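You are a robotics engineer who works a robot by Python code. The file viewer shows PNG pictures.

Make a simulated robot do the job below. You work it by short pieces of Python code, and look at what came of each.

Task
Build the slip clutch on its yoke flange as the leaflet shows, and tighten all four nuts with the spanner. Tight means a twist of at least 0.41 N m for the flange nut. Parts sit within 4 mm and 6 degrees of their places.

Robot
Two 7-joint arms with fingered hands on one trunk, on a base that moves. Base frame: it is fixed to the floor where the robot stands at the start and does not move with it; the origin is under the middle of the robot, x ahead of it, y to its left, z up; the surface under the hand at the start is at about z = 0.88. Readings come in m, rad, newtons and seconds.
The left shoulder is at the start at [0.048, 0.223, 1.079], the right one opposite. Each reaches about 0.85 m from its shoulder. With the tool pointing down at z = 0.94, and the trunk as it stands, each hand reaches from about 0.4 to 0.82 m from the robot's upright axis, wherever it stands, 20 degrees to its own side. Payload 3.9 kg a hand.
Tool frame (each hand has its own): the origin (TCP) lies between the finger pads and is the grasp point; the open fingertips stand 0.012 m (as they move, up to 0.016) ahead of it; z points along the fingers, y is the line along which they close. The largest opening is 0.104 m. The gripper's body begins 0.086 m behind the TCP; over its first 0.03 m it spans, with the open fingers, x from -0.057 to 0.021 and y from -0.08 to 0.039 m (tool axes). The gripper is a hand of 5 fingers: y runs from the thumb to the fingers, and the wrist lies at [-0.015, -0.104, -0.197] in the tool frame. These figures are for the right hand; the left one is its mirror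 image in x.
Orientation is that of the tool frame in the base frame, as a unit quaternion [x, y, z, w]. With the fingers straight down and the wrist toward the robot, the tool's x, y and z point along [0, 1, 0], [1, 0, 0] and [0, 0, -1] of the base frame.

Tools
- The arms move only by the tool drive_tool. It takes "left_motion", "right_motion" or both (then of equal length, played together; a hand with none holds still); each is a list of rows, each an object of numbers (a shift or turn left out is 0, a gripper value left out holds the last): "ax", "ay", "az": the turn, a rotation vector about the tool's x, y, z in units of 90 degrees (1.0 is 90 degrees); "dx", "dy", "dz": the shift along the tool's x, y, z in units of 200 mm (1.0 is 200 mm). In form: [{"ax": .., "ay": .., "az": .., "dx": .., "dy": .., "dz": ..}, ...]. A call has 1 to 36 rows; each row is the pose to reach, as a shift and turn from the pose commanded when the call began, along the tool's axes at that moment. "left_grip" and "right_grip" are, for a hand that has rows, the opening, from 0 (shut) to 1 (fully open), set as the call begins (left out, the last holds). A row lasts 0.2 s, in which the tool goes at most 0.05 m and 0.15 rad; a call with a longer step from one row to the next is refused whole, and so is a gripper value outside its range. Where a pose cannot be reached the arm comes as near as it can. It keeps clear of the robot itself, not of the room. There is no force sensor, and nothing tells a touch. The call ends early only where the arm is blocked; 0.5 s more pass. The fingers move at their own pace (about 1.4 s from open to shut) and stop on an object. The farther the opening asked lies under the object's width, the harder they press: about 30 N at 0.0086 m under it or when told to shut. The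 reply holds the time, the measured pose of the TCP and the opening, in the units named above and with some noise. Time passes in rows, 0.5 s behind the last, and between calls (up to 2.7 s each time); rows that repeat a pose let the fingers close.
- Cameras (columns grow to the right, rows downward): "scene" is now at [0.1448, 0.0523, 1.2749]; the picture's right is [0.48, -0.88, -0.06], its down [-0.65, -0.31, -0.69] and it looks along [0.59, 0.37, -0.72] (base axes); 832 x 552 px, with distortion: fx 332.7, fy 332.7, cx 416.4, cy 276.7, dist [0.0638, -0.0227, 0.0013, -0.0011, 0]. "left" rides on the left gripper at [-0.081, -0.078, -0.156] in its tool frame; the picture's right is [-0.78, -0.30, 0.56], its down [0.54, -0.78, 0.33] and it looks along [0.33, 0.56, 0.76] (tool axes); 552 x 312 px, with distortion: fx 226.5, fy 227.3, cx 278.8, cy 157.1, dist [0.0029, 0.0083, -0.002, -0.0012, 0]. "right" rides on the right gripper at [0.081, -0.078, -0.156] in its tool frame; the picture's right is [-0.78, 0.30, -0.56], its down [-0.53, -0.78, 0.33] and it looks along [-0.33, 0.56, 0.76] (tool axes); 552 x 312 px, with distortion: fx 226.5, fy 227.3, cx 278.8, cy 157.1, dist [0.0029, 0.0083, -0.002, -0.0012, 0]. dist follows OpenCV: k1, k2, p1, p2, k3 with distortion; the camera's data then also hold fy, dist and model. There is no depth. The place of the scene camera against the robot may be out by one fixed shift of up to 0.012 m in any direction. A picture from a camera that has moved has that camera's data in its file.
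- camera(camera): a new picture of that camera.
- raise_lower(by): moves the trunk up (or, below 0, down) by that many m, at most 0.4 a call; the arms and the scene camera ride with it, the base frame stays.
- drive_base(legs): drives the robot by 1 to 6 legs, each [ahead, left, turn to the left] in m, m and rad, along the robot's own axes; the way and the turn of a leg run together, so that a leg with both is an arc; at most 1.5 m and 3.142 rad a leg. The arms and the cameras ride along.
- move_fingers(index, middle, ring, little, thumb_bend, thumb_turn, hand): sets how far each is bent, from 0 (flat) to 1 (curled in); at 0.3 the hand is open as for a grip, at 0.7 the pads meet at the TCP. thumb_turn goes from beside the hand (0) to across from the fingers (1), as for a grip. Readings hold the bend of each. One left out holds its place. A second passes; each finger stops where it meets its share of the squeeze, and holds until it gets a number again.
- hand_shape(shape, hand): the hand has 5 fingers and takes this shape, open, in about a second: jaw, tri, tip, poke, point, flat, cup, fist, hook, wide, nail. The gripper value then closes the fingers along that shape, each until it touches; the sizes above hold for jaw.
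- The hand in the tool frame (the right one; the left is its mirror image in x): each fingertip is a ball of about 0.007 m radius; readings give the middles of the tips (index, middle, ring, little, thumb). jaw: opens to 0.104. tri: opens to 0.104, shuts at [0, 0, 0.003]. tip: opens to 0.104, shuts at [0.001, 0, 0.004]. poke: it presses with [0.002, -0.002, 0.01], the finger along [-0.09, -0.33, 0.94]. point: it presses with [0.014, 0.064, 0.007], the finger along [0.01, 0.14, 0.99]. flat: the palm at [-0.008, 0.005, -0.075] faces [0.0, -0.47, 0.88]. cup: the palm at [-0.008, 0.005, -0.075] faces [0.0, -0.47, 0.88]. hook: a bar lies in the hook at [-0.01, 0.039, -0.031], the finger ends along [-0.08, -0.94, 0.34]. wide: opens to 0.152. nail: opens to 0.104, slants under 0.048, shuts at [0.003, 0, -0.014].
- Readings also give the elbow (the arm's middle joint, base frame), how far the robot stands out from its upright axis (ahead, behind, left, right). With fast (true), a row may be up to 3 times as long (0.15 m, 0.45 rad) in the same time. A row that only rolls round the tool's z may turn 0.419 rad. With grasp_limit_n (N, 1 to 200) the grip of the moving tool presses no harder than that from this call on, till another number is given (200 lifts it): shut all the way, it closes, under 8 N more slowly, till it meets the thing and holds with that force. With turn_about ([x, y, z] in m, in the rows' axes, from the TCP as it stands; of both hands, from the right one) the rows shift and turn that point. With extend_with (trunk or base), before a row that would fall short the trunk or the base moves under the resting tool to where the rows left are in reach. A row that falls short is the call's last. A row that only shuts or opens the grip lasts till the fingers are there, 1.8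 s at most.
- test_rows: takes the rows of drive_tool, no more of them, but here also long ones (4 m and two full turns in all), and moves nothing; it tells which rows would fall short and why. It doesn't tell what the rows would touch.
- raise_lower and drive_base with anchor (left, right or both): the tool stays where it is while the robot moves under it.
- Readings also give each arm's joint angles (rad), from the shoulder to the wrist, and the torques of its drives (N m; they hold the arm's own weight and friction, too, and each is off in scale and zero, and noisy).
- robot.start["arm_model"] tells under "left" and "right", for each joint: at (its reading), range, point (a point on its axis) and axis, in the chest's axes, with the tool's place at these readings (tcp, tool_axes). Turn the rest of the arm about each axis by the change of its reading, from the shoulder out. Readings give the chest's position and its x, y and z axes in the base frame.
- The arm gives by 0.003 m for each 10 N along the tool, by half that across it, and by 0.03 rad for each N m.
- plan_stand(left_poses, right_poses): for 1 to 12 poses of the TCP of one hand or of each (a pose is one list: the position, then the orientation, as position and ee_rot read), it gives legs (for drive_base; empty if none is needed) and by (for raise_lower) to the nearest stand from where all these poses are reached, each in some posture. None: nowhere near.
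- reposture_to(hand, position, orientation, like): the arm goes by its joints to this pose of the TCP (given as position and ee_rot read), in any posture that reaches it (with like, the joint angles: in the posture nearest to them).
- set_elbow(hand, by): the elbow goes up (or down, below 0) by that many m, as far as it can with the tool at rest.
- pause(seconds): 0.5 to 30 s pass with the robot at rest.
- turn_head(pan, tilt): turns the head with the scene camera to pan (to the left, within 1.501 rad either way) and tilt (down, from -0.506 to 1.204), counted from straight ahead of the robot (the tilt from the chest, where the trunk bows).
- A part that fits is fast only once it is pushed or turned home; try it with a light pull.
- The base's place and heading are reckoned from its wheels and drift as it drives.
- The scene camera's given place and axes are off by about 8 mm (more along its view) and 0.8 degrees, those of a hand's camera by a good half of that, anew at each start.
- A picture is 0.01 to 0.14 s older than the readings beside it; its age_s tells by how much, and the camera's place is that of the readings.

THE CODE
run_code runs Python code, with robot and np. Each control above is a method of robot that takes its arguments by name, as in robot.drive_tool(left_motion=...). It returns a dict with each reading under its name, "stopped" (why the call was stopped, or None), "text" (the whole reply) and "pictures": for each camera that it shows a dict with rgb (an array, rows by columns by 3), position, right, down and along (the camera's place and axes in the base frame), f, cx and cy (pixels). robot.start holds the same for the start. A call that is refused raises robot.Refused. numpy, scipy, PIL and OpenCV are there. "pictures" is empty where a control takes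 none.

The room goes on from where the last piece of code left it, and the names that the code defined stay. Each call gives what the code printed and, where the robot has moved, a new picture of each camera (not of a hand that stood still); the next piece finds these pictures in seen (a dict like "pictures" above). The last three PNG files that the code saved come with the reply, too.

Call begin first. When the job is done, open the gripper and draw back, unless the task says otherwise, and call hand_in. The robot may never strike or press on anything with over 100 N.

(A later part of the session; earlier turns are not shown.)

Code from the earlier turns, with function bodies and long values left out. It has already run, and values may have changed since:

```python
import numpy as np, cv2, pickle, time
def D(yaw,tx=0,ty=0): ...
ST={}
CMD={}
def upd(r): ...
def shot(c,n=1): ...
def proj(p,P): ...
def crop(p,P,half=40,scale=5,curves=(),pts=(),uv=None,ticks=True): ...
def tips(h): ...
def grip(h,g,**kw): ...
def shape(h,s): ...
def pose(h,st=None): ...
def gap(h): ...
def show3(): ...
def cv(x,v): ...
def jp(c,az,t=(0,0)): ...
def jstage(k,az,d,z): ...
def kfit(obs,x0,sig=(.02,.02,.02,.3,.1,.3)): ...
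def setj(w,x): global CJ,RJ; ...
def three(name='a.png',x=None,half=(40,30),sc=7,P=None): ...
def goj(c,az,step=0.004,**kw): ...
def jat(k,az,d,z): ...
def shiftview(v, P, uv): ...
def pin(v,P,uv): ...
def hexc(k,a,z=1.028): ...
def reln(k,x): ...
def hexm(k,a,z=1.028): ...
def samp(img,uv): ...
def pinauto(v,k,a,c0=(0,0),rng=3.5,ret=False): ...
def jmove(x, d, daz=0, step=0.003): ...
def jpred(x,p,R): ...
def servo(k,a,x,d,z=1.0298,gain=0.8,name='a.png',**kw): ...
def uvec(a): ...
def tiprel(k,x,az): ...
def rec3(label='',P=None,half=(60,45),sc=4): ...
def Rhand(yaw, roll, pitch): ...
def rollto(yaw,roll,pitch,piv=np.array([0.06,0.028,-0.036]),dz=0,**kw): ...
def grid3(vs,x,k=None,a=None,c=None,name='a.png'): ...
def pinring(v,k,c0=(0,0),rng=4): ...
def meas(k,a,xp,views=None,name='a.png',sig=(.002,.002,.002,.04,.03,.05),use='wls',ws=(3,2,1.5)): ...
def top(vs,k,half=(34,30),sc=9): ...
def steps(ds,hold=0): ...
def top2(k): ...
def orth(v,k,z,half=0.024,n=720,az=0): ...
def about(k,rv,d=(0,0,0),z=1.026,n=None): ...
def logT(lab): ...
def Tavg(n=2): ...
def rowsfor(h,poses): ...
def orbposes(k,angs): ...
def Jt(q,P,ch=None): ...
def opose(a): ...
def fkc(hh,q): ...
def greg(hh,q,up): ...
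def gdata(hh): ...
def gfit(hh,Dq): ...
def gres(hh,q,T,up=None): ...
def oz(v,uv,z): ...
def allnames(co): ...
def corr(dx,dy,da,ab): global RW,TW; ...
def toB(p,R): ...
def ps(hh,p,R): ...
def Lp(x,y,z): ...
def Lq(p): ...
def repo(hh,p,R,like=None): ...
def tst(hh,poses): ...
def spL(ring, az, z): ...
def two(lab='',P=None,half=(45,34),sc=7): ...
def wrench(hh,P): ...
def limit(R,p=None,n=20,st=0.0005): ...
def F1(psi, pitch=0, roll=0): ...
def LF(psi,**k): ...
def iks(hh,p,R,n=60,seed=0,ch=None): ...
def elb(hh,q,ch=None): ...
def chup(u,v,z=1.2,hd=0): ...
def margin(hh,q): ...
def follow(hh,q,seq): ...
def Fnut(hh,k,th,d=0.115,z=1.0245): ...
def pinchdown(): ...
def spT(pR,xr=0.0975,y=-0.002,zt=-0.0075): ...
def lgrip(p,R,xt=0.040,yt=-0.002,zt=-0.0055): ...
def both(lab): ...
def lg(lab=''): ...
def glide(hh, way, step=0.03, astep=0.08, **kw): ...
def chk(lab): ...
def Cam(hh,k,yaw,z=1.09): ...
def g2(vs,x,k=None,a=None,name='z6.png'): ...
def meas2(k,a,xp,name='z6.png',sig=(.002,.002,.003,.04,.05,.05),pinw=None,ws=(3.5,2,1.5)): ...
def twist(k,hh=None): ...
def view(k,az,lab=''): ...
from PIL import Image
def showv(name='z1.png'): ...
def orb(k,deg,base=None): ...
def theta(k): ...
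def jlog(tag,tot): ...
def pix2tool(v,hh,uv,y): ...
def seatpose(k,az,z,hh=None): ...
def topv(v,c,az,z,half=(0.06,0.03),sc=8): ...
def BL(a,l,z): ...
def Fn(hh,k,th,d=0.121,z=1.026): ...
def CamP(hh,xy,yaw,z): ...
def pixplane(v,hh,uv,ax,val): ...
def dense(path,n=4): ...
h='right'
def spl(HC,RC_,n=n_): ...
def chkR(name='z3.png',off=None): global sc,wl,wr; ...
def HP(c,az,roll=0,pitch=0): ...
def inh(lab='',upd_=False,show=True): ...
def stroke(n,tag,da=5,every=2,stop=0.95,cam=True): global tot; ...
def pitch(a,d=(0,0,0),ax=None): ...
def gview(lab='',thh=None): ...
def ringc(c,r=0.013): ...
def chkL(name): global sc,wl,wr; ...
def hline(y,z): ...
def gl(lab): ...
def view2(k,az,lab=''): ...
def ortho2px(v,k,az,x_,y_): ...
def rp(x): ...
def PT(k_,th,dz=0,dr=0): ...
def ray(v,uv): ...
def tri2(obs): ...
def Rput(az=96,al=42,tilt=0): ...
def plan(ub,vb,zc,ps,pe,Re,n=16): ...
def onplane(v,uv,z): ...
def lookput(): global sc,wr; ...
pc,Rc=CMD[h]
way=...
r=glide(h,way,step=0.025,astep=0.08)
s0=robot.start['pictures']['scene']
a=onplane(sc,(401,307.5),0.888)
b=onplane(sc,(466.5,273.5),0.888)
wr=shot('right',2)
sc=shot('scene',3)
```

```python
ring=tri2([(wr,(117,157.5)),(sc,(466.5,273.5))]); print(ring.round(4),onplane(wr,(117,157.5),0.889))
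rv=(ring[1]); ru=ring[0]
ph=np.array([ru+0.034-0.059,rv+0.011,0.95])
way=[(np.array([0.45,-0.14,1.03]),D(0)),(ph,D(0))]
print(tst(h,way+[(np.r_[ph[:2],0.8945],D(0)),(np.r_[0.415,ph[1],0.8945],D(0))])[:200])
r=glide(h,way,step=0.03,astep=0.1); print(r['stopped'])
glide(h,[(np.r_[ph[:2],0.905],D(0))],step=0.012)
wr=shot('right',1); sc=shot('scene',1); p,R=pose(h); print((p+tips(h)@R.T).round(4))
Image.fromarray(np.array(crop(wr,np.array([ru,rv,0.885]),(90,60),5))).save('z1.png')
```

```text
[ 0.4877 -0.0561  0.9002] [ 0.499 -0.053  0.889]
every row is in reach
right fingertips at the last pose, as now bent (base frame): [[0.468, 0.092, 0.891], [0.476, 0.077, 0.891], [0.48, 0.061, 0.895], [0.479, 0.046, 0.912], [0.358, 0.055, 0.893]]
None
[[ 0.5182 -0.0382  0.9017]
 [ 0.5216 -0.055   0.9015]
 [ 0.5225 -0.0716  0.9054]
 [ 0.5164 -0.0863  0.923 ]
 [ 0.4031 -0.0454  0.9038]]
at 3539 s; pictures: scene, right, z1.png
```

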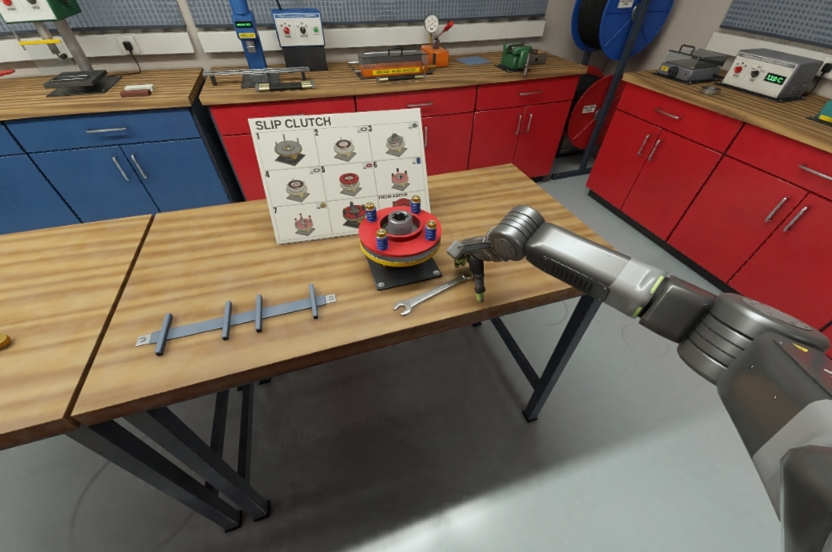

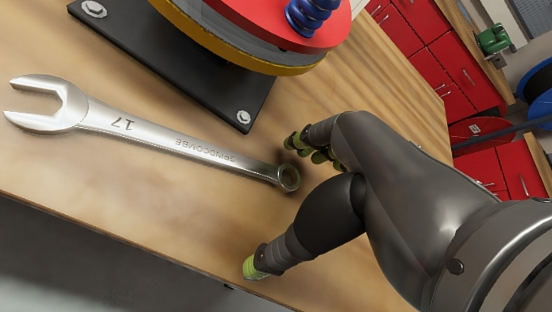

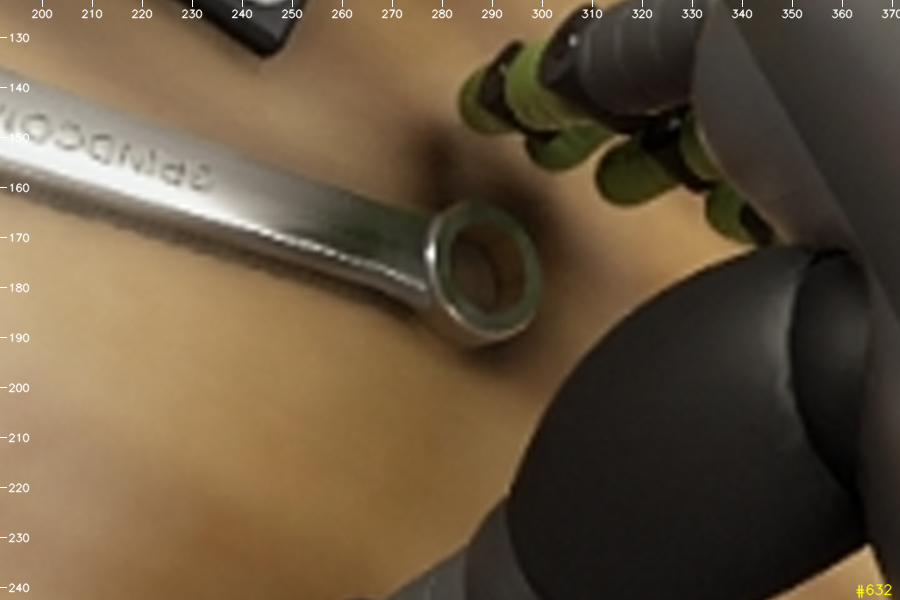

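```python
print(onplane(wr,(289,175.5),0.890),onplane(wr,(289,175.5),0.893),onplane(wr,(42,105),0.888), onplane(wr,(245,117),0.888))
ov=[(np.array(crop(wr,None,(1,1),1,uv=(10,10))))] if 0 else None
print(proj(wr,(p+tips(h)@R.T)).round(1))
```

```text
[ 0.498 -0.057  0.89 ] [ 0.496 -0.056  0.893] [0.441 0.121 0.888] [0.528 0.01  0.888]
[[286.9 144.7]
 [300.  151.3]
 [314.2 158.1]
 [335.4 165.1]
 [251.1 267.5]]
at 3539 s; pictures: none, as the robot has not moved
```

```python
steps([np.array([0.004,0,0]),np.array([0,0,-0.0105])]); print(pose(h)[0].round(4),twist('NL').round(1))
pc,Rc=CMD[h]
glide(h,[(pc+np.array([-0.028,0,0]),Rc)],step=0.004)
wr=shot('right',1); p,R=pose(h); print((p+tips(h)@R.T).round(4)[:3],twist('NL').round(1))
Image.fromarray(np.array(crop(wr,None,(90,60),5,uv=(280,165)))).save('z1.png')
```

```text
[ 0.4662 -0.0448  0.8958] [-0.9 -0.5 -1.1 -0.  -0.2]
[[ 0.4938 -0.0384  0.8922]
 [ 0.499  -0.0551  0.891 ]
 [ 0.4981 -0.0717  0.8959]] [ 0.5  0.6 -0.1  0.1  0.2]
at 3546 s; pictures: scene, right, z1.png
```

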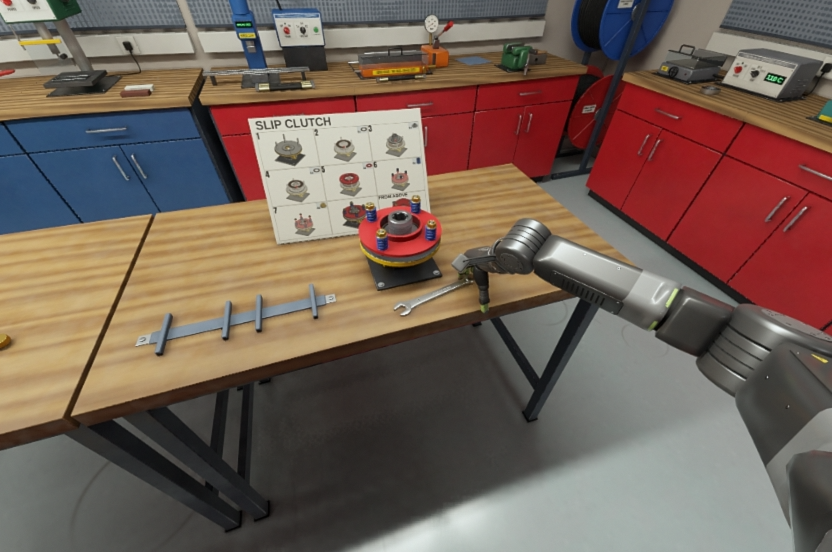

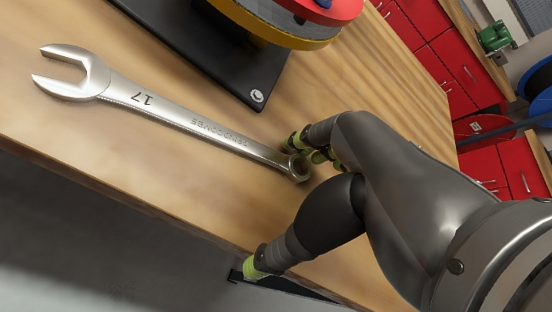

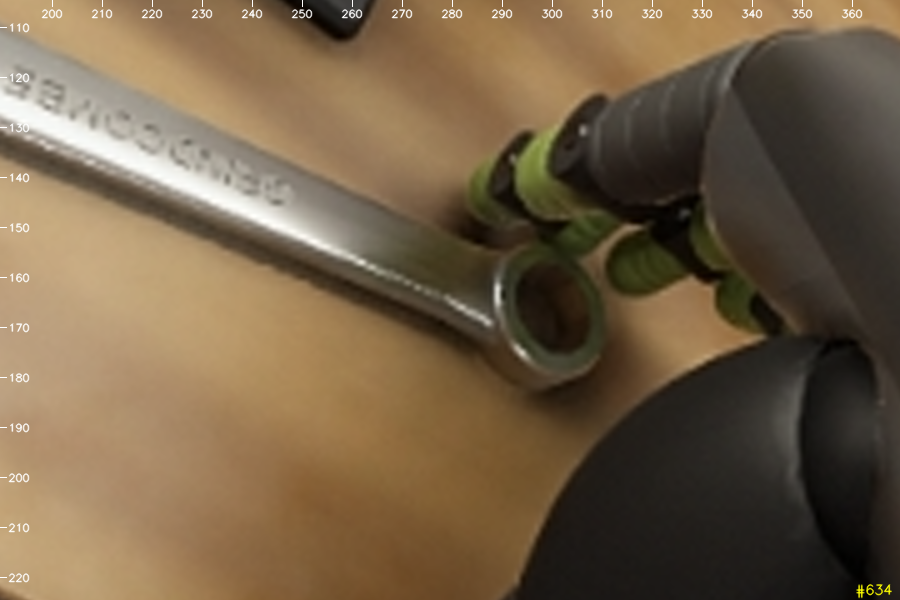

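```python
pc,Rc=CMD[h]
glide(h,[(pc+np.array([-0.022,0,0]),Rc)],step=0.004)
pc,Rc=CMD[h]
glide(h,[(pc+np.array([0.005,0,0.004]),Rc),(pc+np.array([0.006,0,0.04]),Rc)],step=0.008)
wr=shot('right',1)
Image.fromarray(wr['rgb']).resize((1104,624)).save('z1.png')
```

```text
at 3553 s; pictures: scene, right, z1.png
```

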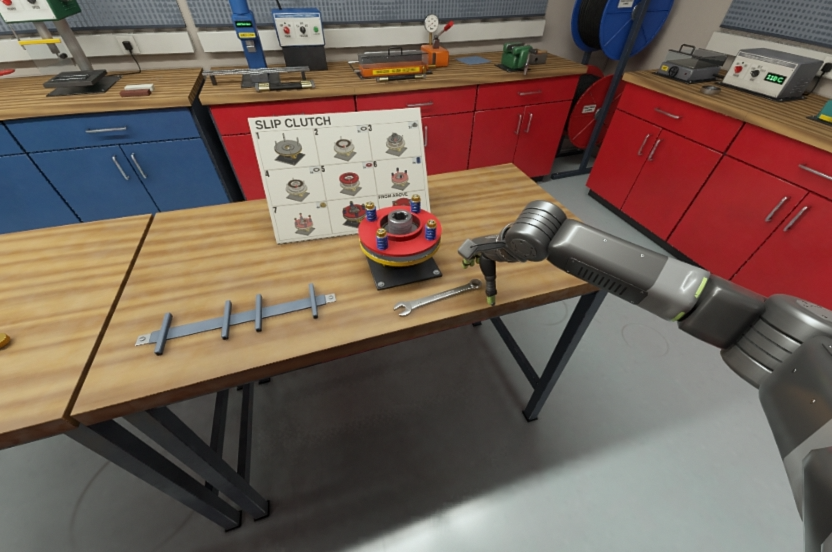

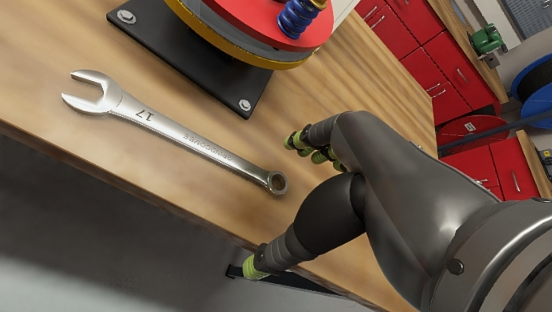

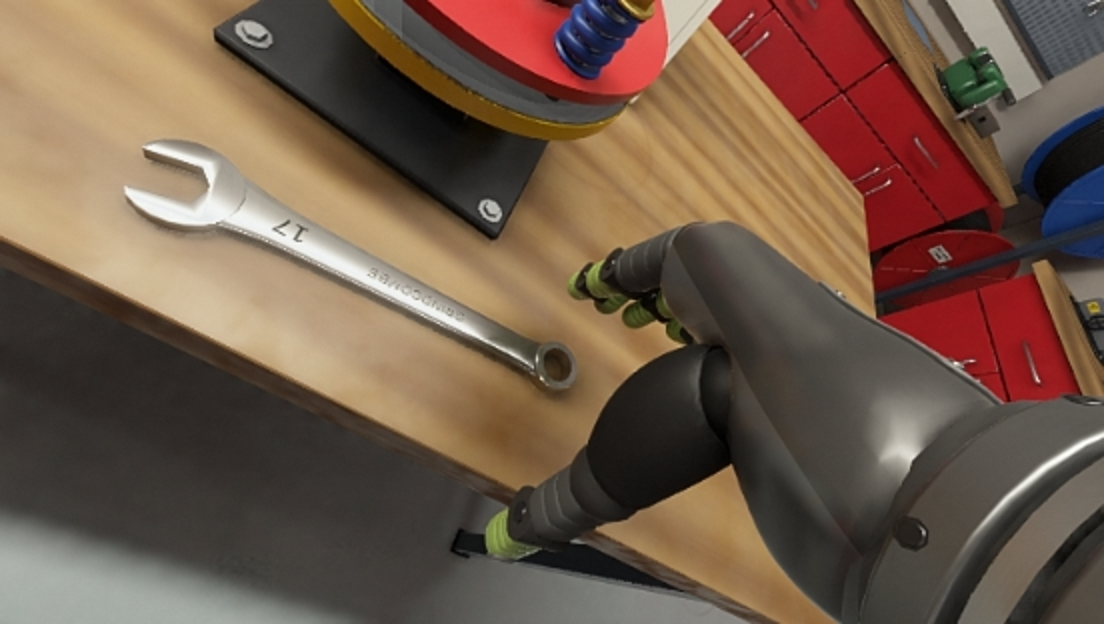

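```python
a=onplane(wr,(88,93),0.888); b=onplane(wr,(278,182.5),0.890)
print(a,b,np.degrees(np.arctan2(*(a-b)[1::-1])),'offsets',a[:2]-[0.430,0.125],b[:2]-[0.4495,-0.058])
pc,Rc=CMD[h]
way=[(np.array([0.43,-0.06,1.06]),D(0)),(np.array([0.50,-0.05,1.13]),D(0))]
print(tst(h,way)[:100]); glide(h,way,step=0.03)
wr=shot('right',2)
Image.fromarray(np.array(crop(wr,np.array([0.591,0.079,0.99]),(110,90),4))).save('z1.png')
way=[(np.array([0.36,-0.14,1.14]),D(0)),(np.array([0.30,-0.16,1.13]),D(0))]
print(tst(h,way)[:100]); r=glide(h,way,step=0.03); print(r['stopped'])
wl_=[(np.array([0.30,0.62,1.17]),D(0))]; print(tst('left',wl_)[:100]); r=glide('left',wl_,step=0.03); print(r['stopped'])
upd(robot.pause(seconds=2)); print(pose('right')[0].round(3),pose('left')[0].round(3),ST['left_width'],ST['right_width'])
```

```text
[0.435 0.122 0.888] [ 0.46  -0.063  0.89 ] 97.69605172201659 offsets [ 0.005 -0.003] [ 0.0105 -0.005 ]
every row is in reach
right fingertips at the last pose, as now bent (base frame): [[0.551, 0.11, 1.
every row is in reach
right fingertips at the last pose, as now bent (base frame): [[0.389, -0.05, 1
None
every row is in reach
left fingertips at the last pose, as now bent (base frame): [[0.184, 0.691, 1.
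None
[ 0.298 -0.159  1.131] [0.302 0.62  1.169] 0.0984 0.0978
at 3568 s; pictures: scene, right, left, z1.png
```

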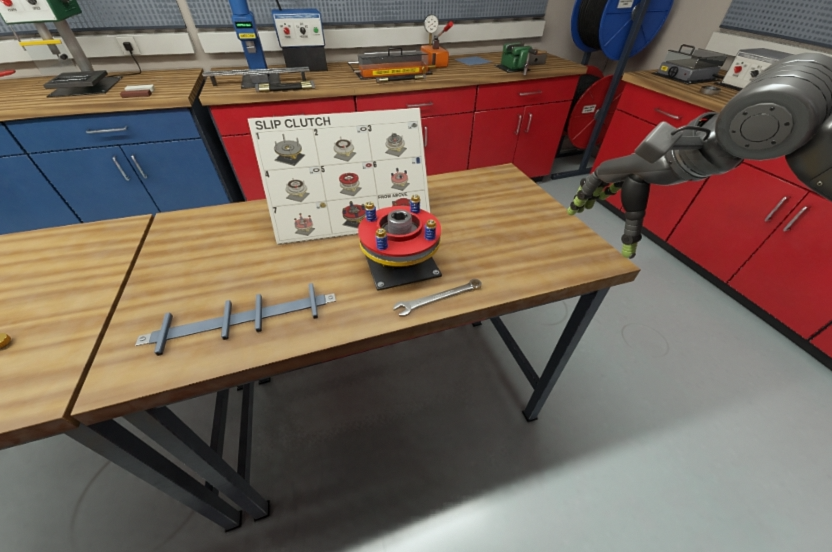

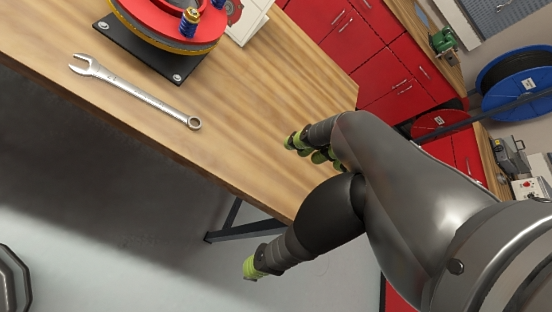

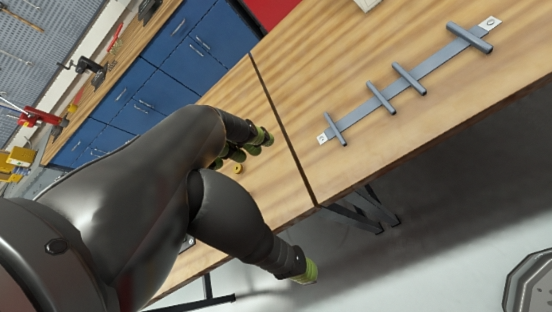

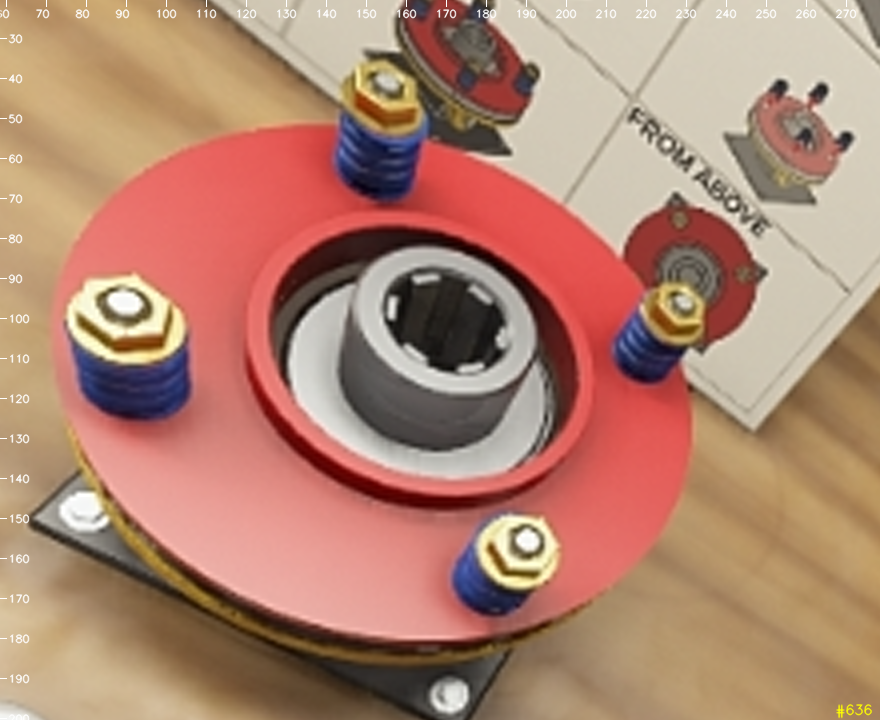

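Request:
hand_in()

```text
Handed in.
```

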